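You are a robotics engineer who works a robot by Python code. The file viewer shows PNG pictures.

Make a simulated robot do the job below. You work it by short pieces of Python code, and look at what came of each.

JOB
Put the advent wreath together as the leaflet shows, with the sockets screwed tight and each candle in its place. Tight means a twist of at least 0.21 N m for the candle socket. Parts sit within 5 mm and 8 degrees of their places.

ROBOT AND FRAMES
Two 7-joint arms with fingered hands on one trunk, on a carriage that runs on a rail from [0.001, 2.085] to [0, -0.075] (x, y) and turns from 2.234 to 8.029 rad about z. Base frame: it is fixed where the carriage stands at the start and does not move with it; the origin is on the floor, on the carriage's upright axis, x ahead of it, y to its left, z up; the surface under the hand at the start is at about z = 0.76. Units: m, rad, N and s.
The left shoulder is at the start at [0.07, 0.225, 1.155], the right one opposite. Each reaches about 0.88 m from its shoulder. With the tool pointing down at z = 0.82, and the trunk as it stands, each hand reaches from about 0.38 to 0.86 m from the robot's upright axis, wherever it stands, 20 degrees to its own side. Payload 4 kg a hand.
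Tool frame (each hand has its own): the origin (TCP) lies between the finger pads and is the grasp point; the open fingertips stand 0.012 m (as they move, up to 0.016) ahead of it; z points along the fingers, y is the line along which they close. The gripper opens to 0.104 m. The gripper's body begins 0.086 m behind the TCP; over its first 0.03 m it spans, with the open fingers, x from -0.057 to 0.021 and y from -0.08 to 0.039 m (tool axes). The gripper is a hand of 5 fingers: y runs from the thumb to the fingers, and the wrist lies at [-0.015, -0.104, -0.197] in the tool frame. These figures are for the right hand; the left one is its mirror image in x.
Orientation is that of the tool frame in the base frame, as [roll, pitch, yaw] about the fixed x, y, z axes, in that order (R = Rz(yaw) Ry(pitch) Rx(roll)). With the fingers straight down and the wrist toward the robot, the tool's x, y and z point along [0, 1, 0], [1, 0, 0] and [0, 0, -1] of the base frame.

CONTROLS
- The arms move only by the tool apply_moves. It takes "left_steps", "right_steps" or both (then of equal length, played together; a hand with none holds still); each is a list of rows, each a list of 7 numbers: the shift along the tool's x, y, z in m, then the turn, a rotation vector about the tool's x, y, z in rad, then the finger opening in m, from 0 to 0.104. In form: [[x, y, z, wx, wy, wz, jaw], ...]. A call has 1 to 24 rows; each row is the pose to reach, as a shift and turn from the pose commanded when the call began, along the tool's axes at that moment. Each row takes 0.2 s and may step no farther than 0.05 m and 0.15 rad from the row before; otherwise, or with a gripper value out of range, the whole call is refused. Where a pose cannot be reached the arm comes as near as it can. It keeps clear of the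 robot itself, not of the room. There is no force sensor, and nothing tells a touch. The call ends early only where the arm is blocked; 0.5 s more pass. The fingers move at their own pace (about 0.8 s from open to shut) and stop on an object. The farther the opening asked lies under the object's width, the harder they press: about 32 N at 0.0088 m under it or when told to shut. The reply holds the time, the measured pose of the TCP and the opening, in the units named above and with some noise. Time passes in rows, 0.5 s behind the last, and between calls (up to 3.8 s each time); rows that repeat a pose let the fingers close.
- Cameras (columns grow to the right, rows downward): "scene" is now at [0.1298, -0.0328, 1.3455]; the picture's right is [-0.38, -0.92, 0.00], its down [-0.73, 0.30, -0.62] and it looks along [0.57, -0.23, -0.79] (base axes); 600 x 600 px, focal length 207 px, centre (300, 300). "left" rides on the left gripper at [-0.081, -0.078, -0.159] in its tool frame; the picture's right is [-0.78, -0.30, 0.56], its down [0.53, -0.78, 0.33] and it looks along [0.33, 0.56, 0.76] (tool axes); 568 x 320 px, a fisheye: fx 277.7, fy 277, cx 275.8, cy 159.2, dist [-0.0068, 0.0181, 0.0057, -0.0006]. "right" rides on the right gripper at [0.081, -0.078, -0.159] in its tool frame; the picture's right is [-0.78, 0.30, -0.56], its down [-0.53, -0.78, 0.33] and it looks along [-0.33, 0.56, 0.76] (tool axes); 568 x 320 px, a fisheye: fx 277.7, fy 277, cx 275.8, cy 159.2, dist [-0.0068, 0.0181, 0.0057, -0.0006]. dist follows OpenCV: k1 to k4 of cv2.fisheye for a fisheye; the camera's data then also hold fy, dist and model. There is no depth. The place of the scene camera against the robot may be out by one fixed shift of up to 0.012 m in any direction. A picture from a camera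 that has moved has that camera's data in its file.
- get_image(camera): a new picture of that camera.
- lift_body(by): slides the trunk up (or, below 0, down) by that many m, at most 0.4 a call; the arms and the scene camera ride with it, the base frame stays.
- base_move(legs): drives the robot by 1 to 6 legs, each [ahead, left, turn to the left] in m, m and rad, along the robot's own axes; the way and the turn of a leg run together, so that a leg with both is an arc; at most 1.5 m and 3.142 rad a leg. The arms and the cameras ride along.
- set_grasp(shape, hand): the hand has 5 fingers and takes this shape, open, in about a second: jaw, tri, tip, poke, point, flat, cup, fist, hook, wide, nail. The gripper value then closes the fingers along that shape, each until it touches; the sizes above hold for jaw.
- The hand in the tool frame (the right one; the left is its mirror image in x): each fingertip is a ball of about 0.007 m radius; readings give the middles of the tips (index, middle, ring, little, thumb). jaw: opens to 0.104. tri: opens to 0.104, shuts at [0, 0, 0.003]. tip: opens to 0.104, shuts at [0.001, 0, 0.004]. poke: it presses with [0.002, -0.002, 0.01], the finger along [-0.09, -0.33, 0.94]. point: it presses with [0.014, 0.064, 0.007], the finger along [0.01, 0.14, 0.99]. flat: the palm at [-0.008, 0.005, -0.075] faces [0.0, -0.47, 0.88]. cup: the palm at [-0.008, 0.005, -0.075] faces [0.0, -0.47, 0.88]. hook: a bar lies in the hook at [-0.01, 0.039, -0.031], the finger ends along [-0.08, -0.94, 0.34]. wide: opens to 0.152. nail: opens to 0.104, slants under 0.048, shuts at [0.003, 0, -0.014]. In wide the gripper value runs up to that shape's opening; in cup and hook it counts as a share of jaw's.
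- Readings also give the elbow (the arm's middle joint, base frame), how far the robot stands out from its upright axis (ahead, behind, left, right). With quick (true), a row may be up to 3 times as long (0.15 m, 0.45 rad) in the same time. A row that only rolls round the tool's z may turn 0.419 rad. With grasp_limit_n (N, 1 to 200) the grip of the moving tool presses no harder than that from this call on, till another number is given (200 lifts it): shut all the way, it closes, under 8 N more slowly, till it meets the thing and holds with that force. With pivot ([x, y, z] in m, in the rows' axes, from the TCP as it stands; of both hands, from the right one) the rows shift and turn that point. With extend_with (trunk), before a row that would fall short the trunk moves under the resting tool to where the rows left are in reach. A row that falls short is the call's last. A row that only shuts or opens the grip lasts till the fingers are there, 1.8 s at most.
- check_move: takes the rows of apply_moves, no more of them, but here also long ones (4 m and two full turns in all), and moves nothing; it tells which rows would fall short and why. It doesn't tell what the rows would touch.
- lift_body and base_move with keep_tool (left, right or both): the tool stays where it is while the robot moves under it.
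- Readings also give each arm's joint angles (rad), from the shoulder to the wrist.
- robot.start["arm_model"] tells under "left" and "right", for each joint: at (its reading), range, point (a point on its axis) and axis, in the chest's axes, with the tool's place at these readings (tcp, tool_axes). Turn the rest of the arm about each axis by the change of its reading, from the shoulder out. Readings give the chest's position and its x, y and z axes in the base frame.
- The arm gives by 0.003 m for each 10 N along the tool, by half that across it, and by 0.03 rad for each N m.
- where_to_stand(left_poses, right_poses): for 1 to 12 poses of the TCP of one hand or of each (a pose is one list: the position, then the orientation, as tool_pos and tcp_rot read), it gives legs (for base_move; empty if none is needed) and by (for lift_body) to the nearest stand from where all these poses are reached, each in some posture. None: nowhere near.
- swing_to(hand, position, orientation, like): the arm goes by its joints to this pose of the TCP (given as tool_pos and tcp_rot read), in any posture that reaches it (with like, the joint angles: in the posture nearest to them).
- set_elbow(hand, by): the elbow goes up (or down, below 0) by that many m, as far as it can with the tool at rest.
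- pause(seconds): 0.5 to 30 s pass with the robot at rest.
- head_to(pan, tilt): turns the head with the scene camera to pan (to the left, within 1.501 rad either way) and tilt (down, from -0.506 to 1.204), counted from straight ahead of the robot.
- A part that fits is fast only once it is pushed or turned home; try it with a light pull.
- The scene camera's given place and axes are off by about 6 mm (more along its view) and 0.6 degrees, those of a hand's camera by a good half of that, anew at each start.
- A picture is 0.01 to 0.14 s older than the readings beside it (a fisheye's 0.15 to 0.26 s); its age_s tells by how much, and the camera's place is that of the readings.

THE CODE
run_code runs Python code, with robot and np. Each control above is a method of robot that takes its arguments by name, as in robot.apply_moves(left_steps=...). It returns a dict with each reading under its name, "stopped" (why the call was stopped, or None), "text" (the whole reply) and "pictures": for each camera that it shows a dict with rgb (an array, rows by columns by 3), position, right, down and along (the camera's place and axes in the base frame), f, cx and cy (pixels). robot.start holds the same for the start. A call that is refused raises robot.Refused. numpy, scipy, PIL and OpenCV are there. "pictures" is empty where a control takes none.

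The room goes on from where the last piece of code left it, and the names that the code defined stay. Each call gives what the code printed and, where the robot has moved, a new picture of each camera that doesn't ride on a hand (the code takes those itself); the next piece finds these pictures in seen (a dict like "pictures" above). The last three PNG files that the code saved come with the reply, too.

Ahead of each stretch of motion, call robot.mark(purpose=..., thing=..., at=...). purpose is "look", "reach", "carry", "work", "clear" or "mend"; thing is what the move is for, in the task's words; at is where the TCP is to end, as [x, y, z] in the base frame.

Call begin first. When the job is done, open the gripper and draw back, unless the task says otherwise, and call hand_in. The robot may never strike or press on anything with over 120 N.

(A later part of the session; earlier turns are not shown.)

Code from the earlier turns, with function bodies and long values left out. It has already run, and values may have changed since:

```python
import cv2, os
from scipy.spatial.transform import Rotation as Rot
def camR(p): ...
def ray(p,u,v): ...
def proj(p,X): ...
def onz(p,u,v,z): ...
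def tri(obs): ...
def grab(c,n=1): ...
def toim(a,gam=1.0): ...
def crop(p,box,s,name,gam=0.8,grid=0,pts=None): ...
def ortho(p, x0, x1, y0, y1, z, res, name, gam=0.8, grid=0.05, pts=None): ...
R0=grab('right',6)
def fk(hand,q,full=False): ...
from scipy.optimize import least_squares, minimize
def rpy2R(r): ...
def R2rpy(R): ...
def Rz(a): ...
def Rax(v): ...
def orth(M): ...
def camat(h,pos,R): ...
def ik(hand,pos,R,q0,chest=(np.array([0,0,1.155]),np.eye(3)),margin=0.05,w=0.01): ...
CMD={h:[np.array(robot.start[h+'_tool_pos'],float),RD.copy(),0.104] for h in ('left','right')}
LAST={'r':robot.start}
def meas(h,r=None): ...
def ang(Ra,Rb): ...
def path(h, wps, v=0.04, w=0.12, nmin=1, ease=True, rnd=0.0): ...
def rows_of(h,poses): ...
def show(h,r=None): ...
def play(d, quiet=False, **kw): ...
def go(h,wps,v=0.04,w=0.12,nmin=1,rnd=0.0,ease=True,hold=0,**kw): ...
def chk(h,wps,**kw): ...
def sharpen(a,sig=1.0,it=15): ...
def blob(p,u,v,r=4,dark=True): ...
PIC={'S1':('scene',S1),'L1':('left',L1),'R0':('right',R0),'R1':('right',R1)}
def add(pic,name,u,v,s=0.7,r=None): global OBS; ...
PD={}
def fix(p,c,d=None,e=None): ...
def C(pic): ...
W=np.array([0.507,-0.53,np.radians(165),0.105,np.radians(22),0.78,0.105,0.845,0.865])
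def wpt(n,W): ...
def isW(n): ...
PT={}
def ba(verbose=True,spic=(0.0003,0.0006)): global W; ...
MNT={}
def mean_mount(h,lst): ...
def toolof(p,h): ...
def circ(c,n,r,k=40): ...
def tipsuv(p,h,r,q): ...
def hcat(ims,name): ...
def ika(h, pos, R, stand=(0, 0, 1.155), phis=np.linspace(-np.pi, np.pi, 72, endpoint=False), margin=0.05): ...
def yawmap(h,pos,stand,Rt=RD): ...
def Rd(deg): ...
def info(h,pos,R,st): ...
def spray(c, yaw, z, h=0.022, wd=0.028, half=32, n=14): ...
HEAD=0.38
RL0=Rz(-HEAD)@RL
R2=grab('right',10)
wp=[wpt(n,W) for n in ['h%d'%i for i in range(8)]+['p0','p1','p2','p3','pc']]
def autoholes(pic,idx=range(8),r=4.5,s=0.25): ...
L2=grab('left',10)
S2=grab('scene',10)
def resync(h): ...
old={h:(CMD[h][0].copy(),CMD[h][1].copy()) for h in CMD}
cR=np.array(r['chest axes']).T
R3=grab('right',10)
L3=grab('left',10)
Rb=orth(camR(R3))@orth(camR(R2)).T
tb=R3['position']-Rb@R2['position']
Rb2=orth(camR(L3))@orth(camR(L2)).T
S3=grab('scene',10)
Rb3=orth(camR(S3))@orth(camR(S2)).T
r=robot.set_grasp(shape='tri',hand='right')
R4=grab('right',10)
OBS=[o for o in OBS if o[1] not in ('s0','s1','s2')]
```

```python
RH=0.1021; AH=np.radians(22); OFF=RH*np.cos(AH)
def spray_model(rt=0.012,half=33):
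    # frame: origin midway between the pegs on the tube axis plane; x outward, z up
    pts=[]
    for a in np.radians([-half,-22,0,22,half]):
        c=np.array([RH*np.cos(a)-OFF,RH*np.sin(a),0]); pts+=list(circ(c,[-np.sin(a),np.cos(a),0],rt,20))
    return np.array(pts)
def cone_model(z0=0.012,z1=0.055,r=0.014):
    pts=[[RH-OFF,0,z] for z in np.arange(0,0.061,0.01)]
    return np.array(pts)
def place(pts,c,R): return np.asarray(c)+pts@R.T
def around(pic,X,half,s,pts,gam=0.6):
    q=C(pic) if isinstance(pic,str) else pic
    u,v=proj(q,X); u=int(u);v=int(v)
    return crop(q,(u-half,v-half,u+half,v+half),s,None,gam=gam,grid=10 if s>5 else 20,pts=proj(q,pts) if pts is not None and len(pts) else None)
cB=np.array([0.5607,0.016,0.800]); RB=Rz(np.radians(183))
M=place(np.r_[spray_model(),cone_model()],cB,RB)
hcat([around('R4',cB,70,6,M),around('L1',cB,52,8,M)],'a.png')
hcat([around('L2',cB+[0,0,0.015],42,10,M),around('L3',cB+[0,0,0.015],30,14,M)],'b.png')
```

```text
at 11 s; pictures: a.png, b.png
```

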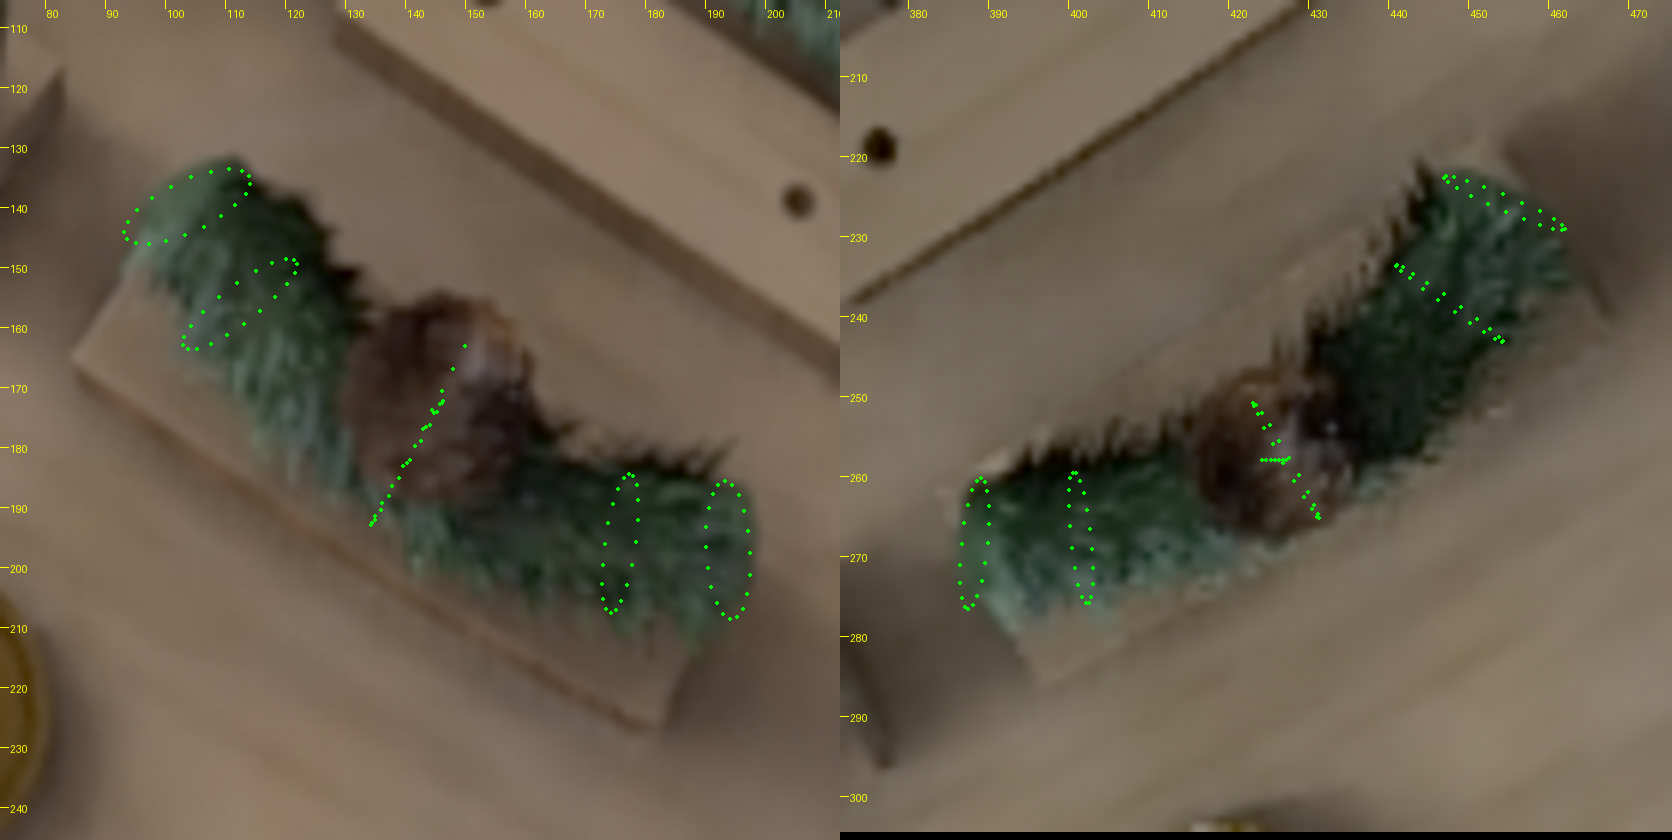

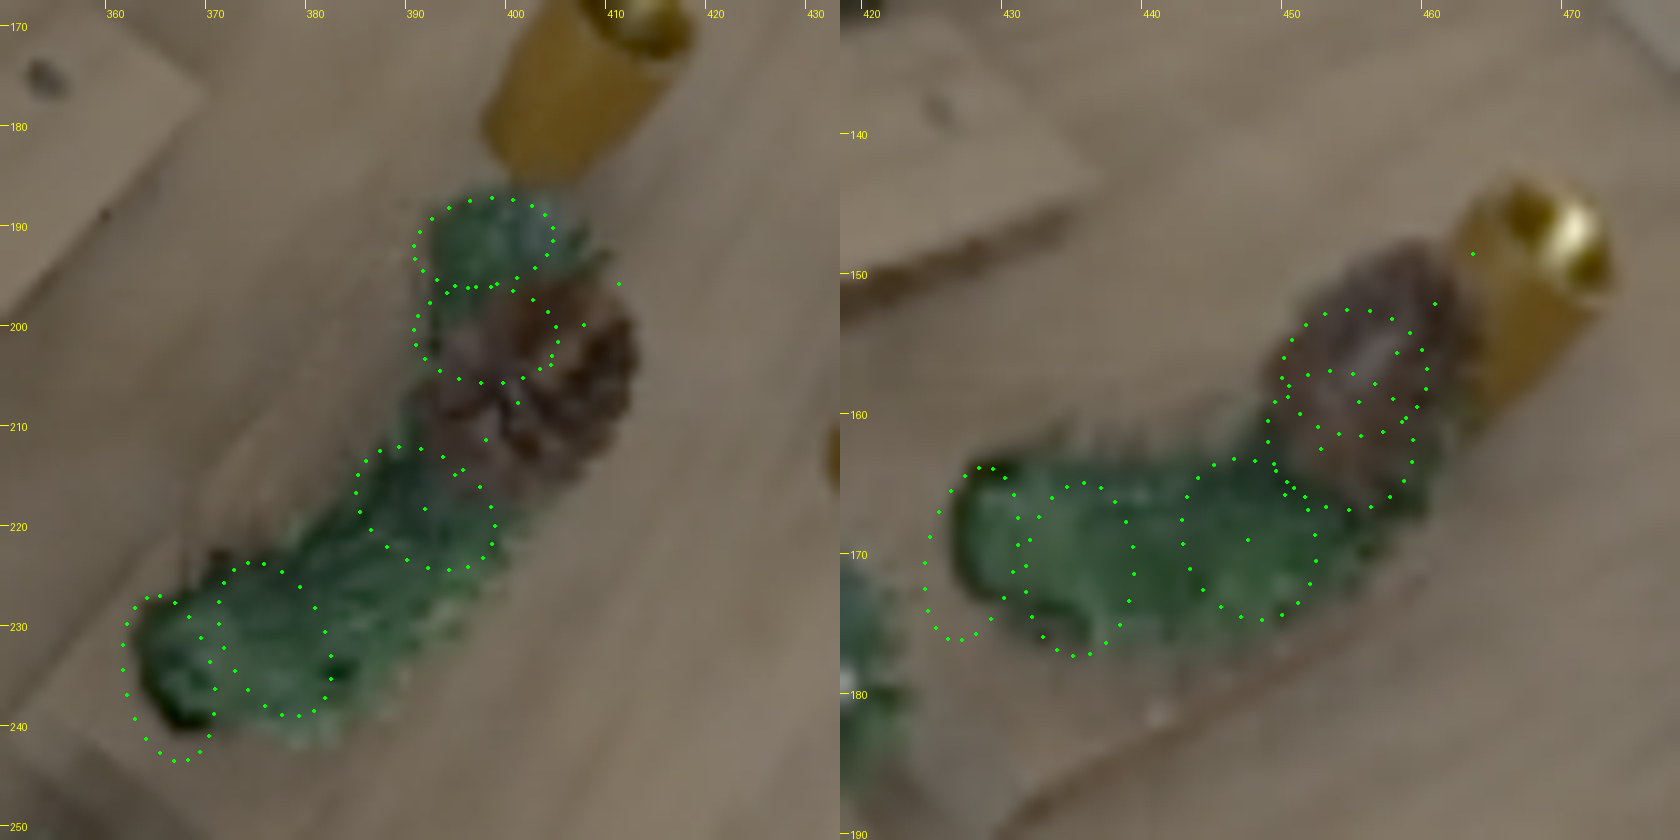

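```python
def now(h,n=6,name=None):
    p=grab(h,n)
    if name: PIC[name]=(h,p)
    t,R=toolof(p,h)
    print(h,'tool(cam)',t,'err mm',((t-CMD[h][0])*1000).round(1),'rot',Rot.from_matrix(R@CMD[h][1].T).as_rotvec().round(4))
    return p,t,R
p,t,R=now('right')
ERR={'right':[t-CMD['right'][0],Rot.from_matrix(R@CMD['right'][1].T).as_rotvec()]}
gB=np.array([0.5533,0.0156,0.804])
go('right',[(gB+[0,0,0.066]-0.6*ERR['right'][0],Rax(-0.6*ERR['right'][1])@Rd(3),0.052)],v=0.03)
p,t,R=now('right',8,'R5')
print(LAST['r']['right_fingertips'])
cB=np.array([0.5607,0.016,0.801]); M=place(np.r_[spray_model(0.011),cone_model()],cB,RB)
crop(R5:=p,(100,40,400,320),5,'a.png',grid=20,gam=0.6,pts=list(proj(C('R5'),np.r_[M,list(PT.values())]))+tipsuv(p,'right',LAST['r'],C('R5')))
```

```text
right tool(cam) [ 0.5565 -0.0668  0.9116] err mm [1.5 3.2 1.6] rot [ 0.0024 -0.0049 -0.0061]
right t 12.8 pos [0.5544 0.0157 0.8685] err mm [ 2.   2.  -0.5] rot err [ 0.002 -0.005 -0.001] gap 0.0527 q [1.232, 0.852, -1.473, 2.103, 0.653, -1.55, 1.583] stopped None
right tool(cam) [0.5555 0.0153 0.8675] err mm [ 3.1  1.7 -1.5] rot [-0.0005 -0.0043 -0.0009]
[[0.008, 0.0335, 0.0042], [-0.0086, 0.0337, 0.0037], [-0.0249, -0.0067, -0.0548], [-0.0374, -0.0073, -0.0619], [0.0002, -0.0345, 0.0029]]
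at 13 s; pictures: scene, a.png
```

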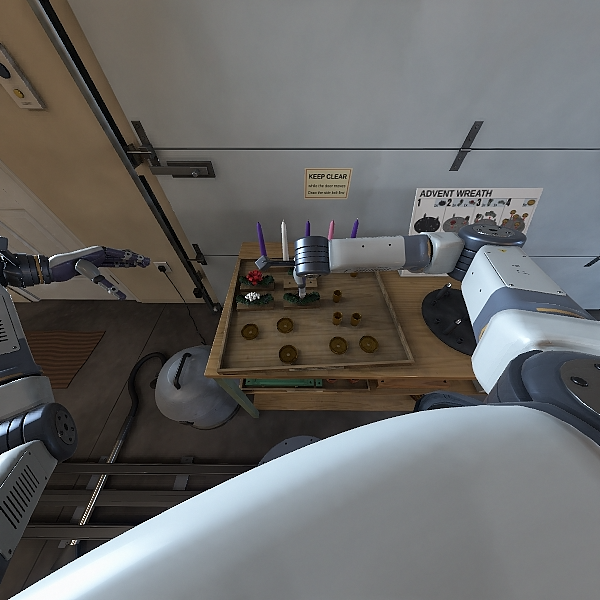

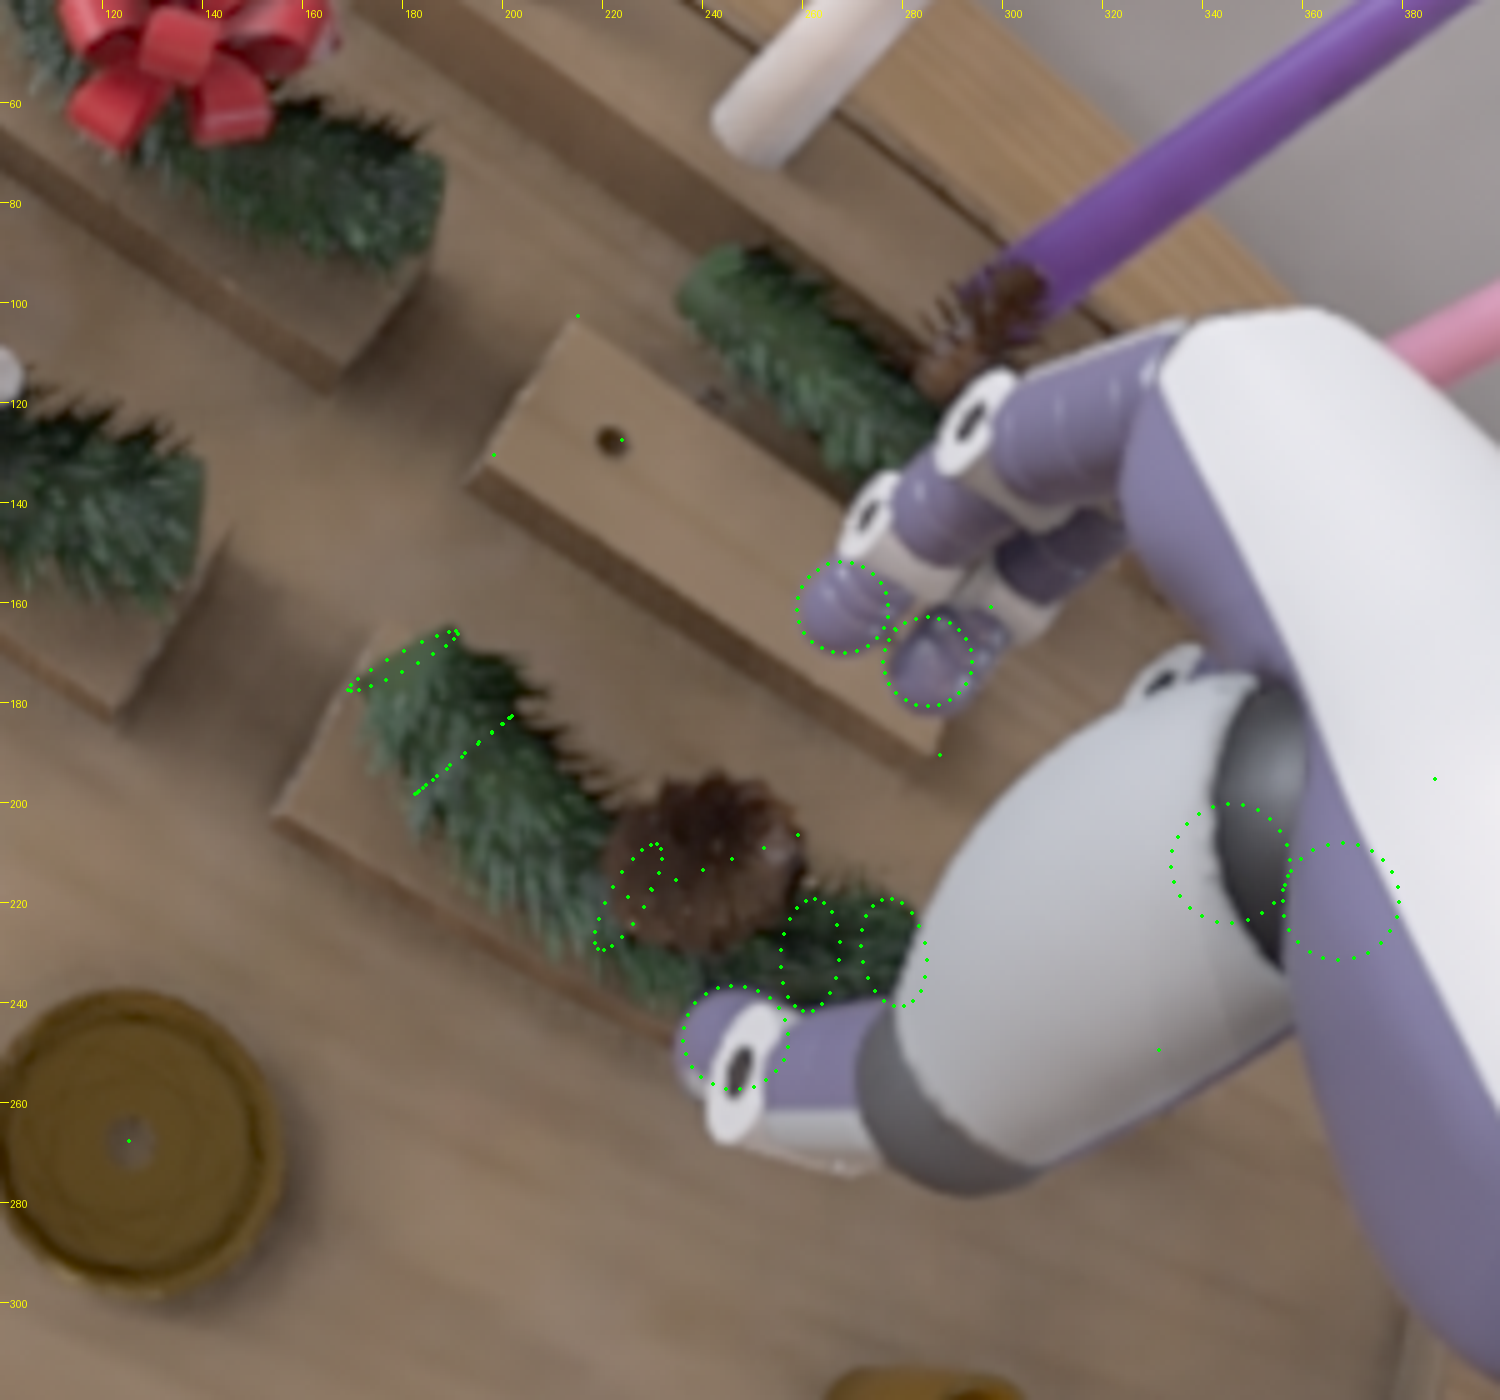

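```python
TR={'R0':meas('right',robot.start),'R1':(np.array([0.5046,-0.699,0.9863]),rpy2R([2.515,-0.347,1.317])),
'R2':(np.array([0.4695,-0.619,0.949]),Rax([0.001,-0.003,-0.004])@Rd(0)),'R3':(np.array([0.6653,-0.4017,0.9485]),rpy2R([3.139,0,1.945])),
'R4':(np.array([0.5561,-0.0664,0.91]),Rax([0.002,-0.004,-0.008])@Rd(3)),'R5':meas('right'),
'L1':(np.array([0.621,0.0735,1.0548]),rpy2R([3.141,0,1.57])),'L2':(np.array([0.6264,0.2246,0.9588]),Rax([0,-0.004,-0.004])@RL0),'L3':(np.array([0.5001,0.4387,0.9585]),rpy2R([3.05,0.797,1.442]))}
for h in ('right','left'):
    ks=[k for k in TR if PIC[k][0]==h]
    ts=np.array([TR[k][1].T@(PIC[k][1]['position']-TR[k][0]) for k in ks]); Rs=[TR[k][1].T@camR(PIC[k][1]) for k in ks]
    Rm=orth(np.mean(Rs,0)); print(h,ts.mean(0),ts.std(0),np.std([Rot.from_matrix(orth(R)@Rm.T).as_rotvec() for R in Rs],0))
    MNT[h]=(ts.mean(0),Rm)
def merged(p,h,t,R):
    q=dict(p); t2,R2=toolof(p,h); tm=(t+t2)/2; Rm=orth(R+R2); Rc=Rm@MNT[h][1]
    q.update(position=tm+Rm@MNT[h][0],right=Rc[:,0],down=Rc[:,1],along=Rc[:,2]); return q
for k in TR: PIC[k]=(PIC[k][0],merged(PIC[k][1],PIC[k][0],*TR[k]))
CAM={h:MNT[h] for h in MNT}
def now(h,name=None,n=6,quiet=False):
    p=merged(grab(h,n),h,*meas(h))
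    p['tips']=LAST['r'][h+'_fingertips']; p['cmd']=(CMD[h][0].copy(),CMD[h][1].copy())
    if name: PIC[name]=(h,p); PD.pop(name,None)
    t,R=toolof(p,h)
    if not quiet: print(h,name,'tool',t,'err mm',((t-CMD[h][0])*1000).round(1),'rot',Rot.from_matrix(R@CMD[h][1].T).as_rotvec().round(4))
    return p
def toolpose(pic):
    h,p=PIC[pic]; return toolof(fix(p,h,d=np.zeros(6),e=PD.get(pic)),h)
add('R5','bA0',221.7,127.7,0.25,r=5); add('R5','d1',125.5,267.6,0.6)
add('R5','kA0',214.3,103,0.8); add('R5','kA3',196,131,0.8); add('R5','kA2',285.8,190.5,0.8); add('R5','kB3',154.3,201.3,0.8)
SP=(0.0005,0.0010)
ba(2,SP); print({k:(v*1000).round(1) for k,v in PD.items()})
t,R=toolpose('R5'); print(t,t-CMD['right'][0],Rot.from_matrix(R@CMD['right'][1].T).as_rotvec())
```

```text
right [ 0.0815 -0.0788 -0.158 ] [0.0003 0.0006 0.001 ] [0.0007 0.0011 0.0012]
left [-0.0819 -0.0785 -0.1579] [0.0004 0.0003 0.0007] [0.0007 0.0016 0.0009]
cost 42.3 nobs 129
scene [ -0.2   3.8   4.9  -2.6  -7.5 -11. ] sd [3.2 3.  1.7 4.2 3.8 2.1]
left [ 0.9  2.6  2.2 -0.5  1.1  5.8] sd [1.4 1.6 1.3 2.4 2.2 2.1]
right [ 7.1  2.8 -1.3 -5.2  2.5 -3.7] sd [1.1 1.2 1.1 1.9 1.8 1.3]
W [ 0.5041 -0.5199  2.8983  0.1022  0.3843  0.7827  0.1024  0.8413  0.8631] deg [166.0599  22.0215] sd [1.3 1.1 1.8 0.3 1.  1.2 0.4 1.2 1.3]
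bA0 [0.6461 0.0582 0.7834] [1.2 1.  1.2]
bA1 [ 0.6498 -0.0187  0.7838] [1.2 1.  1.2]
d1 [0.4732 0.0675 0.7713] [1.2 1.  1.4]
d2 [0.3775 0.0558 0.7731] [1.3 1.1 1.5]
d3 [ 0.4044 -0.0943  0.7703] [1.4 1.3 1.6]
kA0 [0.6661 0.0813 0.7841] [1.7 1.2 2.2]
kA1 [ 0.6736 -0.0404  0.783 ] [1.7 1.1 2.5]
kA2 [ 0.6304 -0.0427  0.7819] [1.4 1.1 1.9]
kA3 [0.6231 0.079  0.7839] [1.5 1.2 2.2]
kB3 [0.5376 0.0753 0.7846] [1.6 1.2 4. ]
lf0 [ 0.8489 -0.3681  1.0276] [2.4 1.3 1.4]
lf1 [ 0.8489 -0.7893  1.0278] [7.3 3.7 2.2]
lf2 [ 0.7027 -0.7912  0.7669] [3.1 2.7 2.8]
lf3 [ 0.7002 -0.3692  0.7652] [1.6 1.3 1.7]
w0 [0.7375 0.1546 0.9764] [1.8 1.6 1.5]
w1 [0.743  0.0747 0.9761] [1.5 1.4 1.3]
w2 [ 0.7472 -0.0065  0.9758] [1.6 1.4 1.4]
w3 [ 0.7511 -0.0865  0.9759] [1.8 1.3 1.4]
w4 [ 0.755  -0.1662  0.9752] [1.6 1.4 1.5]
big []
{'L1': array([ 0.2,  0.5,  0.1, -0.6,  0.2,  0.5]), 'R0': array([ 0.2,  0. , -0. , -0.2,  0.2,  0.4]), 'R1': array([-0.4, -0.2, -0.4,  0.1, -0.9,  0.4]), 'S1': array([-0. ,  0. ,  0. , -0. , -0.1, -0.1]), 'L2': array([-0.2, -0.7,  0. ,  0.8, -0.3, -1.3]), 'L3': array([-0. ,  0.2, -0. , -0.2,  0.2,  1. ]), 'R2': array([ 0.1,  0.6,  0.1, -0.8,  0.4, -0.4]), 'R3': array([ 0.2, -0.1,  0.3,  0.4,  0.3, -0.6]), 'R4': array([-0.5, -0. , -0. ,  0.3, -0.6, -0.4]), 'R5': array([ 0.5, -0.1,  0. , -0. ,  0.7,  0.4])}
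[0.555  0.0152 0.8682] [ 0.0026  0.0015 -0.0009] [ 0.0003 -0.0047 -0.0019]
at 13 s; pictures: none, as the robot has not moved
```

```python
OFFS={'right':[np.array([0.0023,0.0016,-0.0007]),np.array([0,-0.0045,-0.002])],'left':[np.zeros(3),np.zeros(3)]}
def comp(h,pos,R,j=None): return (np.asarray(pos,float)-OFFS[h][0],Rax(-OFFS[h][1])@R,j)
def upd(h,pic,g=1.0):
    t,R=toolpose(pic); c=PIC[pic][1]['cmd']
    e=[t-c[0],Rot.from_matrix(R@c[1].T).as_rotvec()]
    for i in range(2): OFFS[h][i]=OFFS[h][i]+g*(e[i]-OFFS[h][i])
    print('offs',(OFFS[h][0]*1000).round(1),OFFS[h][1].round(4))
gB=np.array([0.5541,0.0155,0.8035])
go('right',[comp('right',gB,Rd(3),0.048)],v=0.02)
now('right','R6')
def grip(h,j,force,n=1):
    p,R,_=CMD[h]; r=play({h:[(p,R,j)]*n},grasp_limit_n=force); print(r[h+'_fingertips']); return r
M=place(np.r_[spray_model(0.011),cone_model()],[0.5615,0.0158,0.8005],RB)
a=crop(PIC['R6'][1],(170,110,350,290),5,None,grid=20,gam=0.6,pts=proj(C('R6'),M))
grip('right',0.0,25)
now('right','R7')
b=crop(PIC['R7'][1],(170,110,350,290),5,None,grid=20,gam=0.6,pts=proj(C('R7'),M))
hcat([a,b],'a.png')
```

```text
right t 14.5 pos [0.5538 0.0158 0.803 ] err mm [ 2.   1.9 -1.2] rot err [ 0.    -0.006  0.001] gap 0.0477 q [1.112, 0.826, -1.524, 2.028, 0.51, -1.457, 1.623] stopped None
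right R6 tool [0.5537 0.0161 0.8035] err mm [ 1.9  2.2 -0.7] rot [-0.0004 -0.0062  0.0012]
right t 16.0 pos [0.5547 0.0166 0.8042] err mm [2.9 2.7 0. ] rot err [ 0.002 -0.008  0.001] gap 0.0311 q [1.112, 0.826, -1.524, 2.028, 0.51, -1.457, 1.623] stopped None
[[0.0087, 0.0228, 0.0047], [-0.0098, 0.024, 0.0045], [-0.0246, -0.0065, -0.0602], [-0.0355, -0.007, -0.0668], [-0.0001, -0.0229, 0.0026]]
right R7 tool [0.5546 0.0162 0.8041] err mm [ 2.8  2.3 -0.1] rot [ 0.0015 -0.0074  0.0002]
at 16 s; pictures: scene, a.png
```

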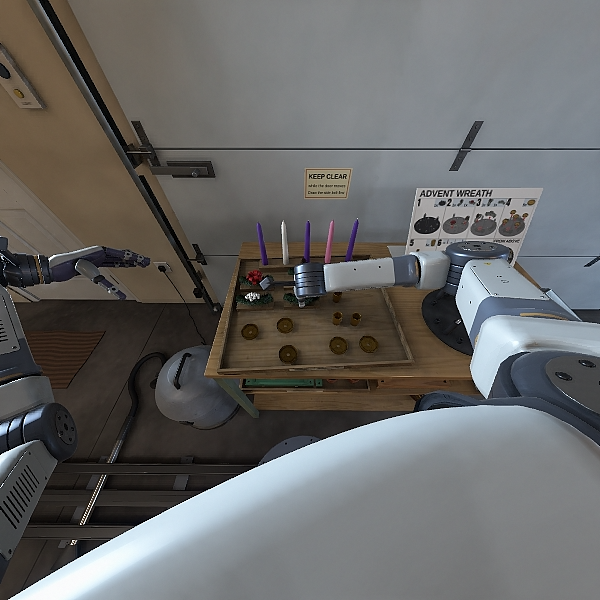

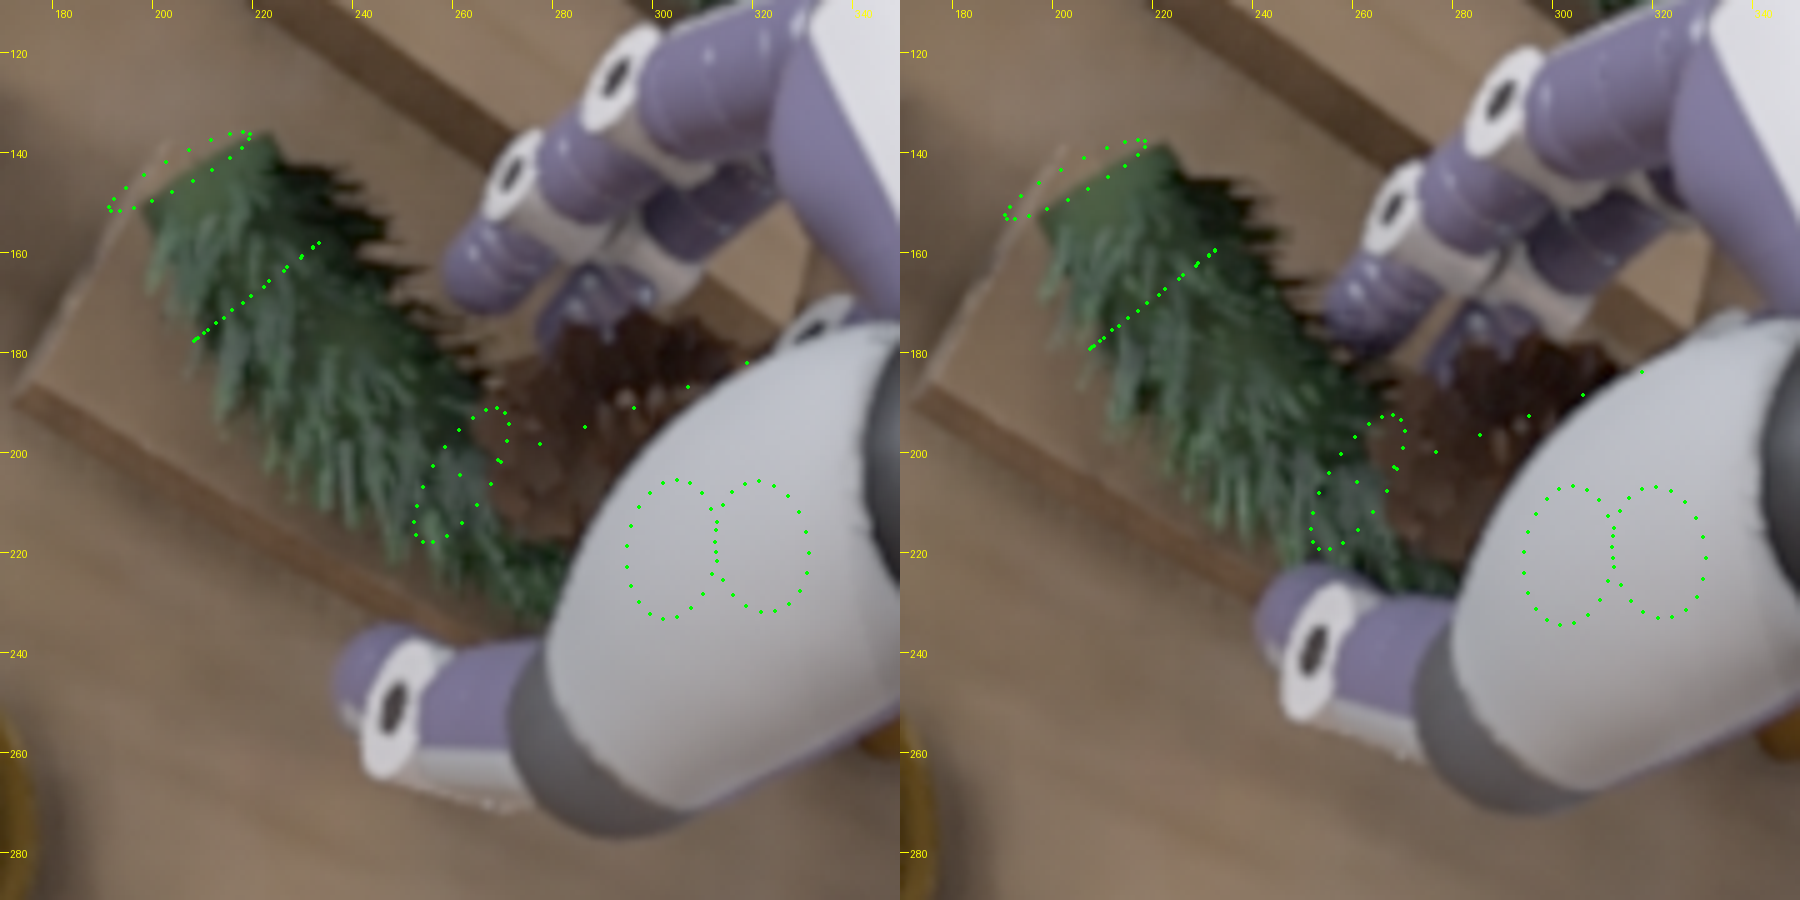

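```python
robot.mark(purpose='carry',thing='cone spray',at=[0.479,-0.619,0.803])
p0,R0c,_=CMD['right']
go('right',[(p0+[0,0,0.06],None,None)],v=0.015)
now('right','R8'); now('left','L4',quiet=True); PIC['S4']=('scene',grab('scene',10))
t7,R7_=toolpose('R7'); t8,R8_=toolpose('R8')
SPR={'c':R7_.T@(np.array([0.5615,0.0158,0.8005])-t7),'R':R7_.T@RB}
def sprpose(t,R): return t+R@SPR['c'],R@SPR['R']
def pegs(z0=-0.012,z1=-0.03): return np.array([[0,s*RH*np.sin(AH),z] for s in (-1,1) for z in np.arange(z0,z1-1e-6,-0.006)])
M=place(np.r_[spray_model(0.011),cone_model(),pegs()],*sprpose(t8,R8_))
a=crop(PIC['R7'][1],(170,110,350,290),5,None,grid=20,gam=0.6)
b=crop(PIC['R8'][1],(170,110,350,290),5,None,grid=20,gam=0.6,pts=proj(C('R8'),M))
hcat([a,b],'a.png')
c,_=sprpose(t8,R8_)
hcat([around('L4',c-[0,0,0.02],40,11,None),around('S4',c-[0,0,0.02],30,14,None)],'b.png')
```

```text
right t 17.8 pos [0.5533 0.0148 0.8643] err mm [1.5 0.9 0.1] rot err [ 0.002 -0.006  0.001] gap 0.0305 q [1.213, 0.852, -1.463, 2.103, 0.641, -1.55, 1.58] stopped None
right R8 tool [0.5534 0.0153 0.8645] err mm [1.6 1.4 0.3] rot [ 0.0011 -0.0061 -0.0001]
at 18 s; pictures: scene, a.png, b.png
```

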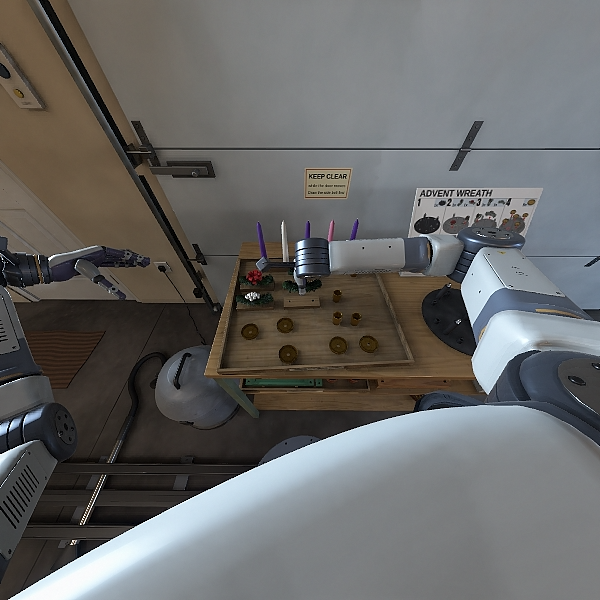

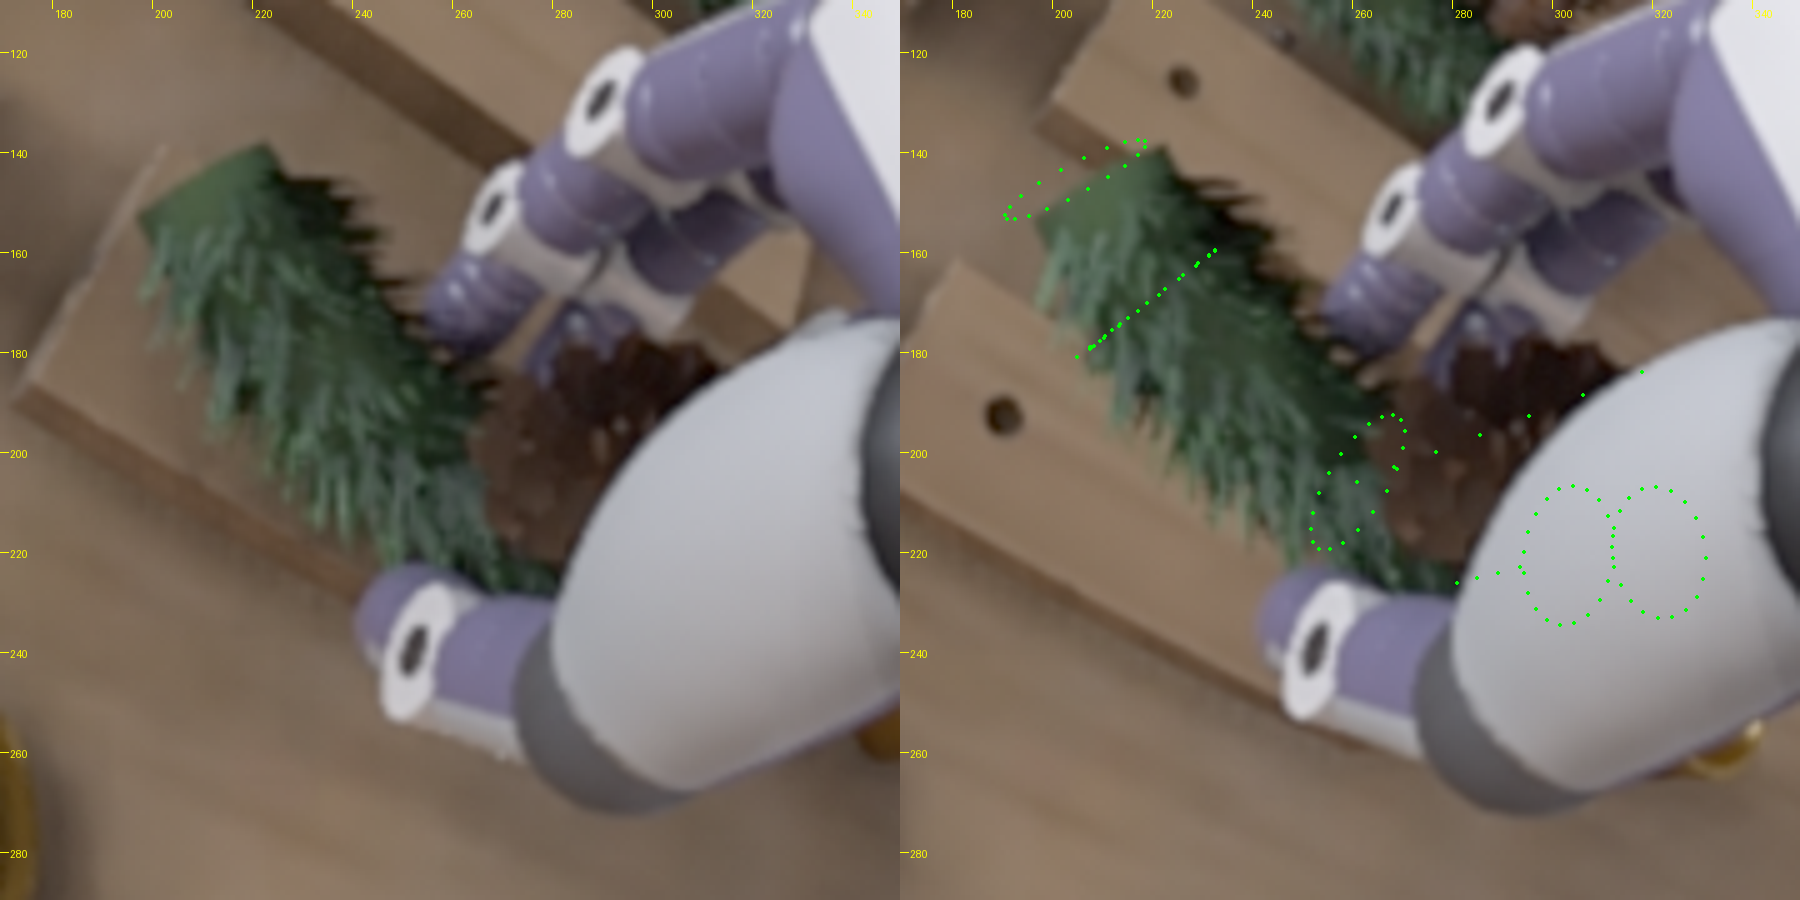

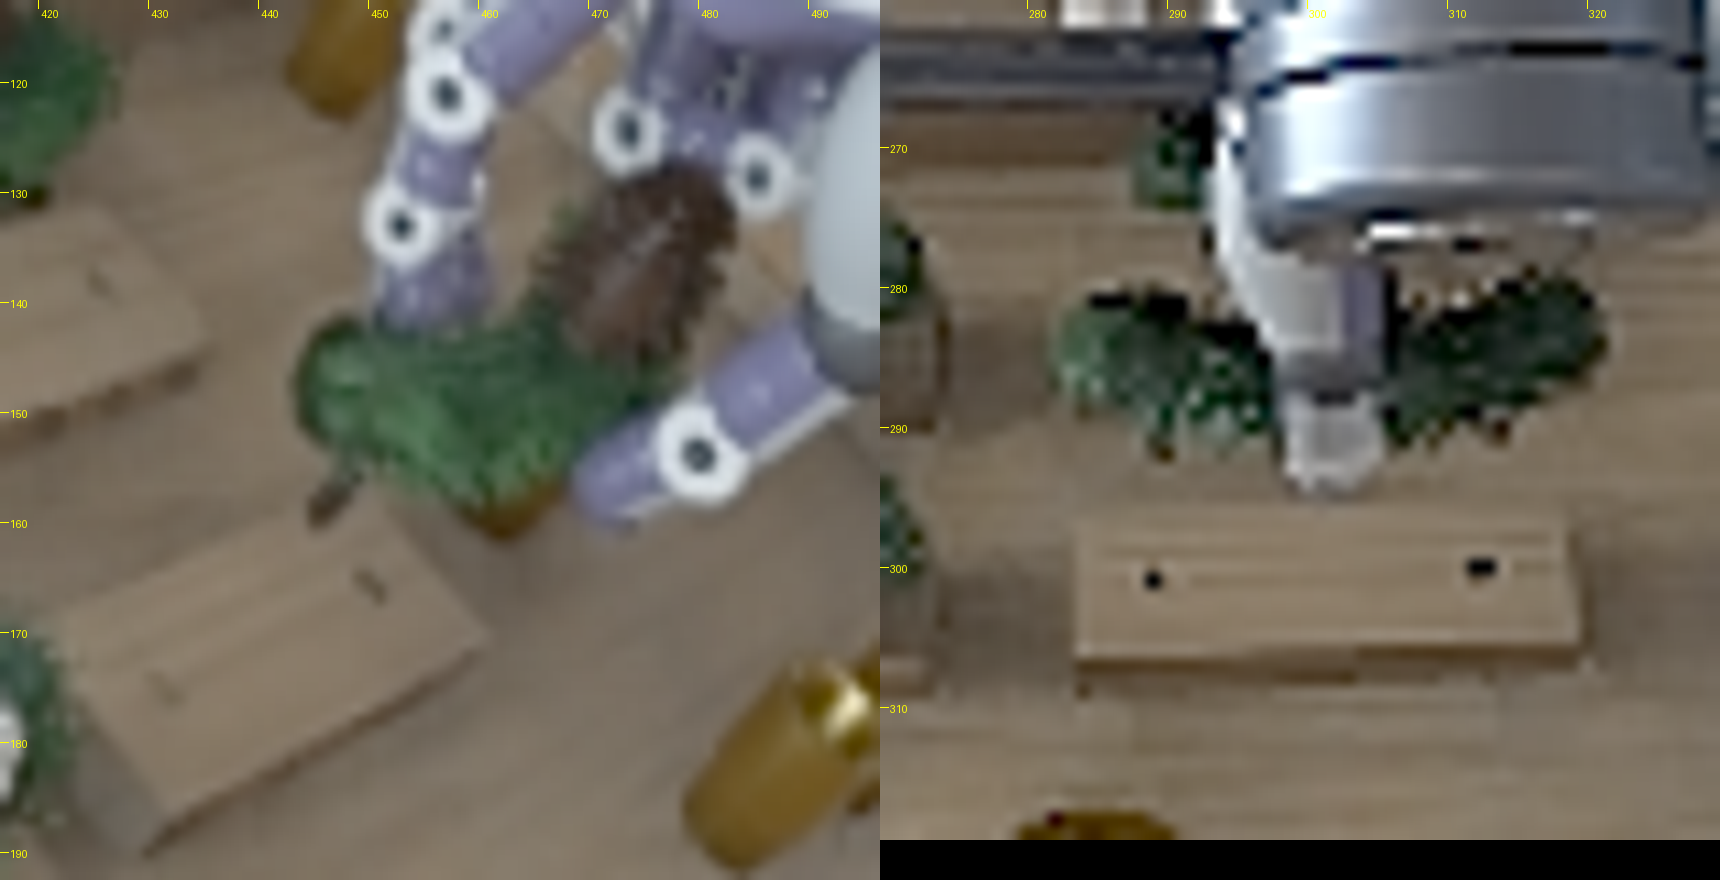

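```python
add('R8','bB0',190,192.6,0.25,r=6); add('R8','bA0',226,125.8,0.25,r=5)
u,v=proj(C('R8'),PT['d1']); add('R8','d1',128,265.5,5)
add('L4','bB0',431.2,175,0.6); add('L4','bB1',450.2,165.8,0.5); add('L4','bA1',425.3,138.3,0.6)
add('S4','bB0',289,300.9,0.35); add('S4','bB1',312.4,300,0.35)
add('R8','kA3',200.5,128.8,0.8)
add('R7','kB3',174.5,186.5,0.7); add('R6','kB3',175,185,0.7)
add('R7','kB0',202.5,138,0.7); add('R6','kB0',202.8,137,0.7); add('R8','kB0',180.5,161,0.7); add('R5','kB0',175.5,164,1.0)
ba(1,SP); print(PT['bB0'],PT['bB1'],PT['bA0'],PT['bA1'])
t7,R7_=toolpose('R7'); t8,R8_=toolpose('R8'); print(t7,t8)
X,e=tri([(C('L4'),445.3,159.5),(C('S4'),289.7,291.8)]); print('peg tip',X,e,'tool',R8_.T@(X-t8))
X1=onz(C('S4'),313.7,290.2,X[2]); print(X1,R8_.T@(X1-t8))
print('hole0 in tool7',R7_.T@(PT['bB0']-t7),'hole1',R7_.T@(PT['bB0']+PT['bA1']-PT['bA0']-t7))
def shift(pa,pb,box):
    x0,y0,x1,y1=box
    g=lambda p:np.asarray(p['rgb'],np.float32).mean(2)
    A=g(pa);B=g(pb); hp=lambda I:I-cv2.GaussianBlur(I,(0,0),3)
    A=hp(A);B=hp(B); m=8
    r=cv2.matchTemplate(B[y0-m:y1+m,x0-m:x1+m],A[y0:y1,x0:x1],cv2.TM_CCOEFF_NORMED); j,i=np.unravel_index(r.argmax(),r.shape)
    if not(0<i<2*m and 0<j<2*m): return None
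    dx=(r[j,i-1]-r[j,i+1])/(2*(r[j,i-1]-2*r[j,i]+r[j,i+1])); dy=(r[j-1,i]-r[j+1,i])/(2*(r[j-1,i]-2*r[j,i]+r[j+1,i]))
    return np.round([i-m+dx,j-m+dy,r.max()],2)
for box in [(203,150,222,172),(218,172,240,195),(238,190,262,210),(270,190,285,212)]:
    print(box,shift(PIC['R6'][1],PIC['R7'][1],box),shift(PIC['R7'][1],PIC['R8'][1],box))
print('bg',shift(PIC['R6'][1],PIC['R7'][1],(20,20,160,120)))
```

```text
cost 53.8 nobs 144
scene [  0.3   4.2   5.2  -3.   -7.6 -11.1] sd [3.  3.  1.7 4.2 3.8 2.1]
left [ 1.2  3.   2.5 -1.3  2.3  6.2] sd [1.4 1.6 1.3 2.4 2.2 2.1]
right [ 6.3  2.3 -1.7 -6.4  2.4 -4.3] sd [1.1 1.1 1.1 1.9 1.8 1.2]
W [ 0.5034 -0.519   2.8982  0.1021  0.3843  0.7831  0.1022  0.8418  0.8636] deg [166.057   22.0202] sd [1.2 1.  1.7 0.3 1.  1.2 0.4 1.2 1.3]
big []
[0.5595 0.0534 0.7847] [ 0.5652 -0.0254  0.7832] [0.6453 0.058  0.7841] [ 0.6491 -0.0186  0.7841]
[0.5549 0.0167 0.8041] [0.553  0.0158 0.8641]
peg tip [0.5593 0.0499 0.8323] [array([-0. , -0.3]), array([-0. ,  0.2])] tool [0.0337 0.0081 0.0318]
[ 0.567  -0.0272  0.8323] [-0.0438  0.0116  0.0317]
hole0 in tool7 [0.0364 0.0066 0.0195] hole1 [-0.0403  0.0062  0.0194]
(203, 150, 222, 172) [-1.12  2.74  0.82] [-0.3   0.16  0.73]
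(218, 172, 240, 195) [-1.02  3.09  0.82] [-0.19 -0.12  0.8 ]
(238, 190, 262, 210) [-0.96  3.29  0.85] [-0.11  0.77  0.83]
(270, 190, 285, 212) [-1.09  4.64  0.78] [-0.09  0.34  0.64]
bg [-0.75  0.14  0.97]
at 18 s; pictures: none, as the robot has not moved
```

```python
def camtool(h):
    # corrected camera in the tool frame
    p={k:R0[k] for k in ['f','fy','cx','cy','dist','model']}; R=MNT[h][1]
    p.update(position=MNT[h][0].copy(),right=R[:,0],down=R[:,1],along=R[:,2]); return fix(p,h)
def sdf_spray(X,orn='cone'):
    c=X+[OFF,0,0]; r=np.hypot(c[...,0],c[...,1]); a=np.arctan2(c[...,1],c[...,0])
    d=np.maximum(np.hypot(r-RH,c[...,2])-0.012,(np.abs(a)-np.radians(32))*RH)
    if orn=='cone':
        e=(X-[RH-OFF,0,0.032])/[0.014,0.014,0.022]; d=np.minimum(d,(np.linalg.norm(e,axis=-1)-1)*0.014)
    return d
def hit(q,u,v,c,R,sdf):
    d=ray(q,u,v); ts=np.arange(0.08,0.45,0.0004); X=(q['position']+np.outer(ts,d)-c)@R
    s=sdf(X); i=np.nonzero(s<0)[0]
    return X[i[0]] if len(i) else None
def track(pa,pb,uv,init=None,win=13):
    def g(p):
        I=np.asarray(p['rgb'],np.float32).mean(2); I=I/(cv2.GaussianBlur(I,(0,0),4)+4); return np.clip(I*110,0,255).astype(np.uint8)
    A,B=g(pa),g(pb); uv=np.array(uv,np.float32).reshape(-1,1,2)
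    i0=uv.copy() if init is None else np.array(init,np.float32).reshape(-1,1,2)
    kw=dict(winSize=(win,win),maxLevel=1,criteria=(3,50,0.005),flags=cv2.OPTFLOW_USE_INITIAL_FLOW)
    o,st,er=cv2.calcOpticalFlowPyrLK(A,B,uv,i0.copy(),**kw)
    b,st2,_=cv2.calcOpticalFlowPyrLK(B,A,o,uv.copy(),**kw)
    ok=(st.ravel()>0)&(st2.ravel()>0)&(np.linalg.norm((b-uv)[:,0],axis=1)<0.3)
    return o[:,0].astype(float),ok,er.ravel()
def inhand(pa,pb,h,c,R,poly,sdf=sdf_spray,init=(0,0),sg=(0.003,0.05),step=4):
    q=camtool(h); m=np.zeros((320,568),np.uint8); cv2.fillPoly(m,[np.array(poly)],1); uv=[];X=[]
    for v in range(0,320,step):
        for u in range(0,568,step):
            if m[v,u]:
                x=hit(q,u,v,c,R,sdf)
                if x is not None: uv.append((u,v));X.append(x)
    uv=np.array(uv,float);X=np.array(X); o,ok,er=track(pa,pb,uv,uv+init); ok&=er<np.percentile(er[ok],80)
    X=X[ok];o=o[ok]
    def f(x): return np.r_[((proj(q,place(X,c+x[:3],Rax(x[3:])@R))-o)/0.6).ravel(),x[:3]/sg[0],x[3:]/sg[1]]
    s=least_squares(f,np.zeros(6),loss='soft_l1',x_scale=0.001); sd=np.sqrt(np.diag(np.linalg.inv(s.jac.T@s.jac)))
    print('n',len(X),'rms px',(np.std(s.fun[:-6])*0.6).round(2),'dt mm',(s.x[:3]*1000).round(1),'drot deg',np.degrees(s.x[3:]).round(1),'sd',(sd[:3]*1000).round(1),np.degrees(sd[3:]).round(1))
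    return c+s.x[:3],Rax(s.x[3:])@R
t6,R6_=toolpose('R6'); print(t6)
cBw=np.r_[(PT['bB0'][:2]+(PT['bA1']-PT['bA0'])[:2]/2),0.8005]; print(cBw)
c0=R6_.T@(cBw-t6); Rs0=R6_.T@RB
poly=[(204,153),(220,146),(240,166),(256,190),(280,184),(296,180),(300,185),(285,205),(275,214),(252,214),(228,198),(208,172)]
c8,Rs8=inhand(PIC['R6'][1],PIC['R8'][1],'right',c0,Rs0,poly,init=(-1,3.5))
PEG=np.array([[0,-RH*np.sin(AH),-0.029],[0,RH*np.sin(AH),-0.029]])
print('pegs before',place(PEG,c0,Rs0),'\nafter',place(PEG,c8,Rs8))
SPR={'c':c8,'R':Rs8}
M=place(np.r_[pegs(-0.011,-0.029)],*sprpose(t8,R8_)); c,_=sprpose(t8,R8_)
hcat([around('L4',c-[0,-0.02,0.02],20,22,M),around('S4',c-[0,0,0.02],20,22,M)],'b.png')
```

```text
[0.5542 0.0165 0.8036]
[0.5615 0.0151 0.8005]
n 91 rms px 0.35 dt mm [ 0.  -2.8 -0.3] drot deg [-0.6  0.5 -0.4] sd [0.1 0.3 0.5] [0.4 0.4 0.3]
pegs before [[ 0.0365  0.0073  0.0321]
 [-0.04    0.007   0.0322]] 
after [[ 0.0367  0.0045  0.0315]
 [-0.0397  0.0049  0.0322]]
at 18 s; pictures: b.png
```

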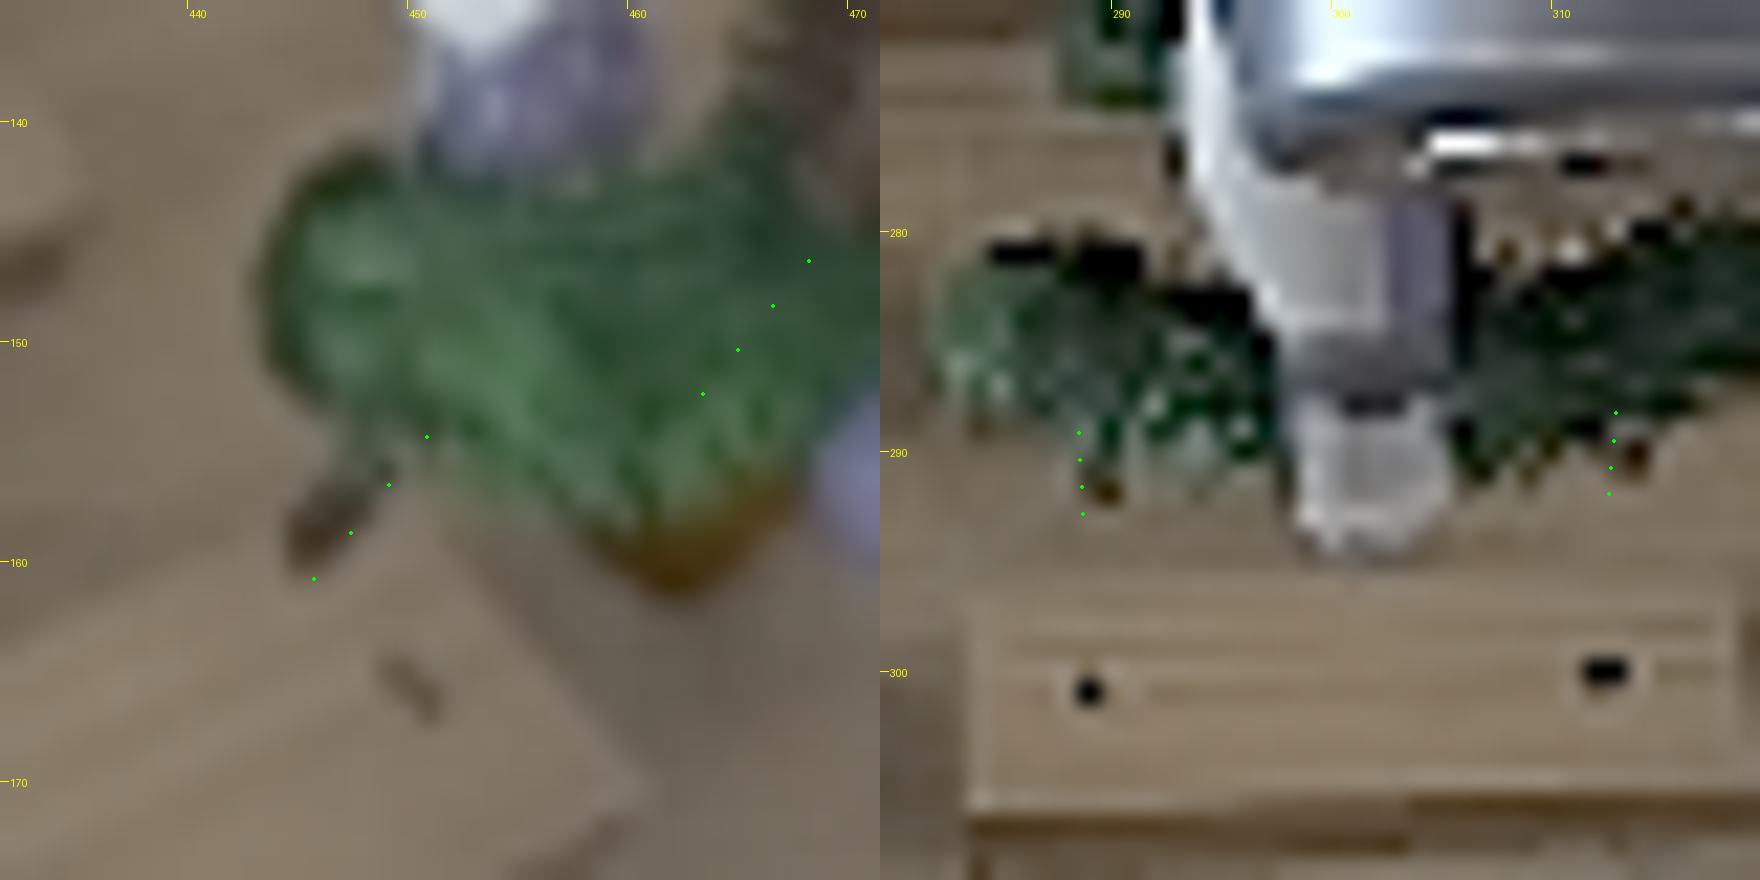

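```python
Mm=np.r_[spray_model(0.010,32),cone_model(),pegs(-0.011,-0.029)]
M3=place(Mm,cBw,RB); M4=place(Mm,*sprpose(t8,R8_))
hB=np.array([PT['bB0'],PT['bB0']+PT['bA1']-PT['bA0'],PT['bA0'],PT['bA1']])
tips=[]
for f in PIC['R8'][1]['tips'][:2]+PIC['R8'][1]['tips'][4:]:
    X=t8+R8_@np.array(f); tips+=list(circ(X,X-C('L4')['position'],0.007,16))
c,_=sprpose(t8,R8_)
hcat([around('L3',cBw,28,16,np.r_[M3,hB]),around('L4',c-[0,0,0.015],32,14,np.r_[M4,hB,tips])],'b.png')
print(proj(C('L4'),hB),proj(C('S4'),hB))
```

```text
[[431.6169 175.4402]
 [450.5404 166.139 ]
 [405.5053 145.3702]
 [425.8299 138.9242]] [[289.1726 301.0268]
 [311.7938 300.1611]
 [288.6931 282.4515]
 [309.7246 281.7053]]
at 18 s; pictures: b.png
```

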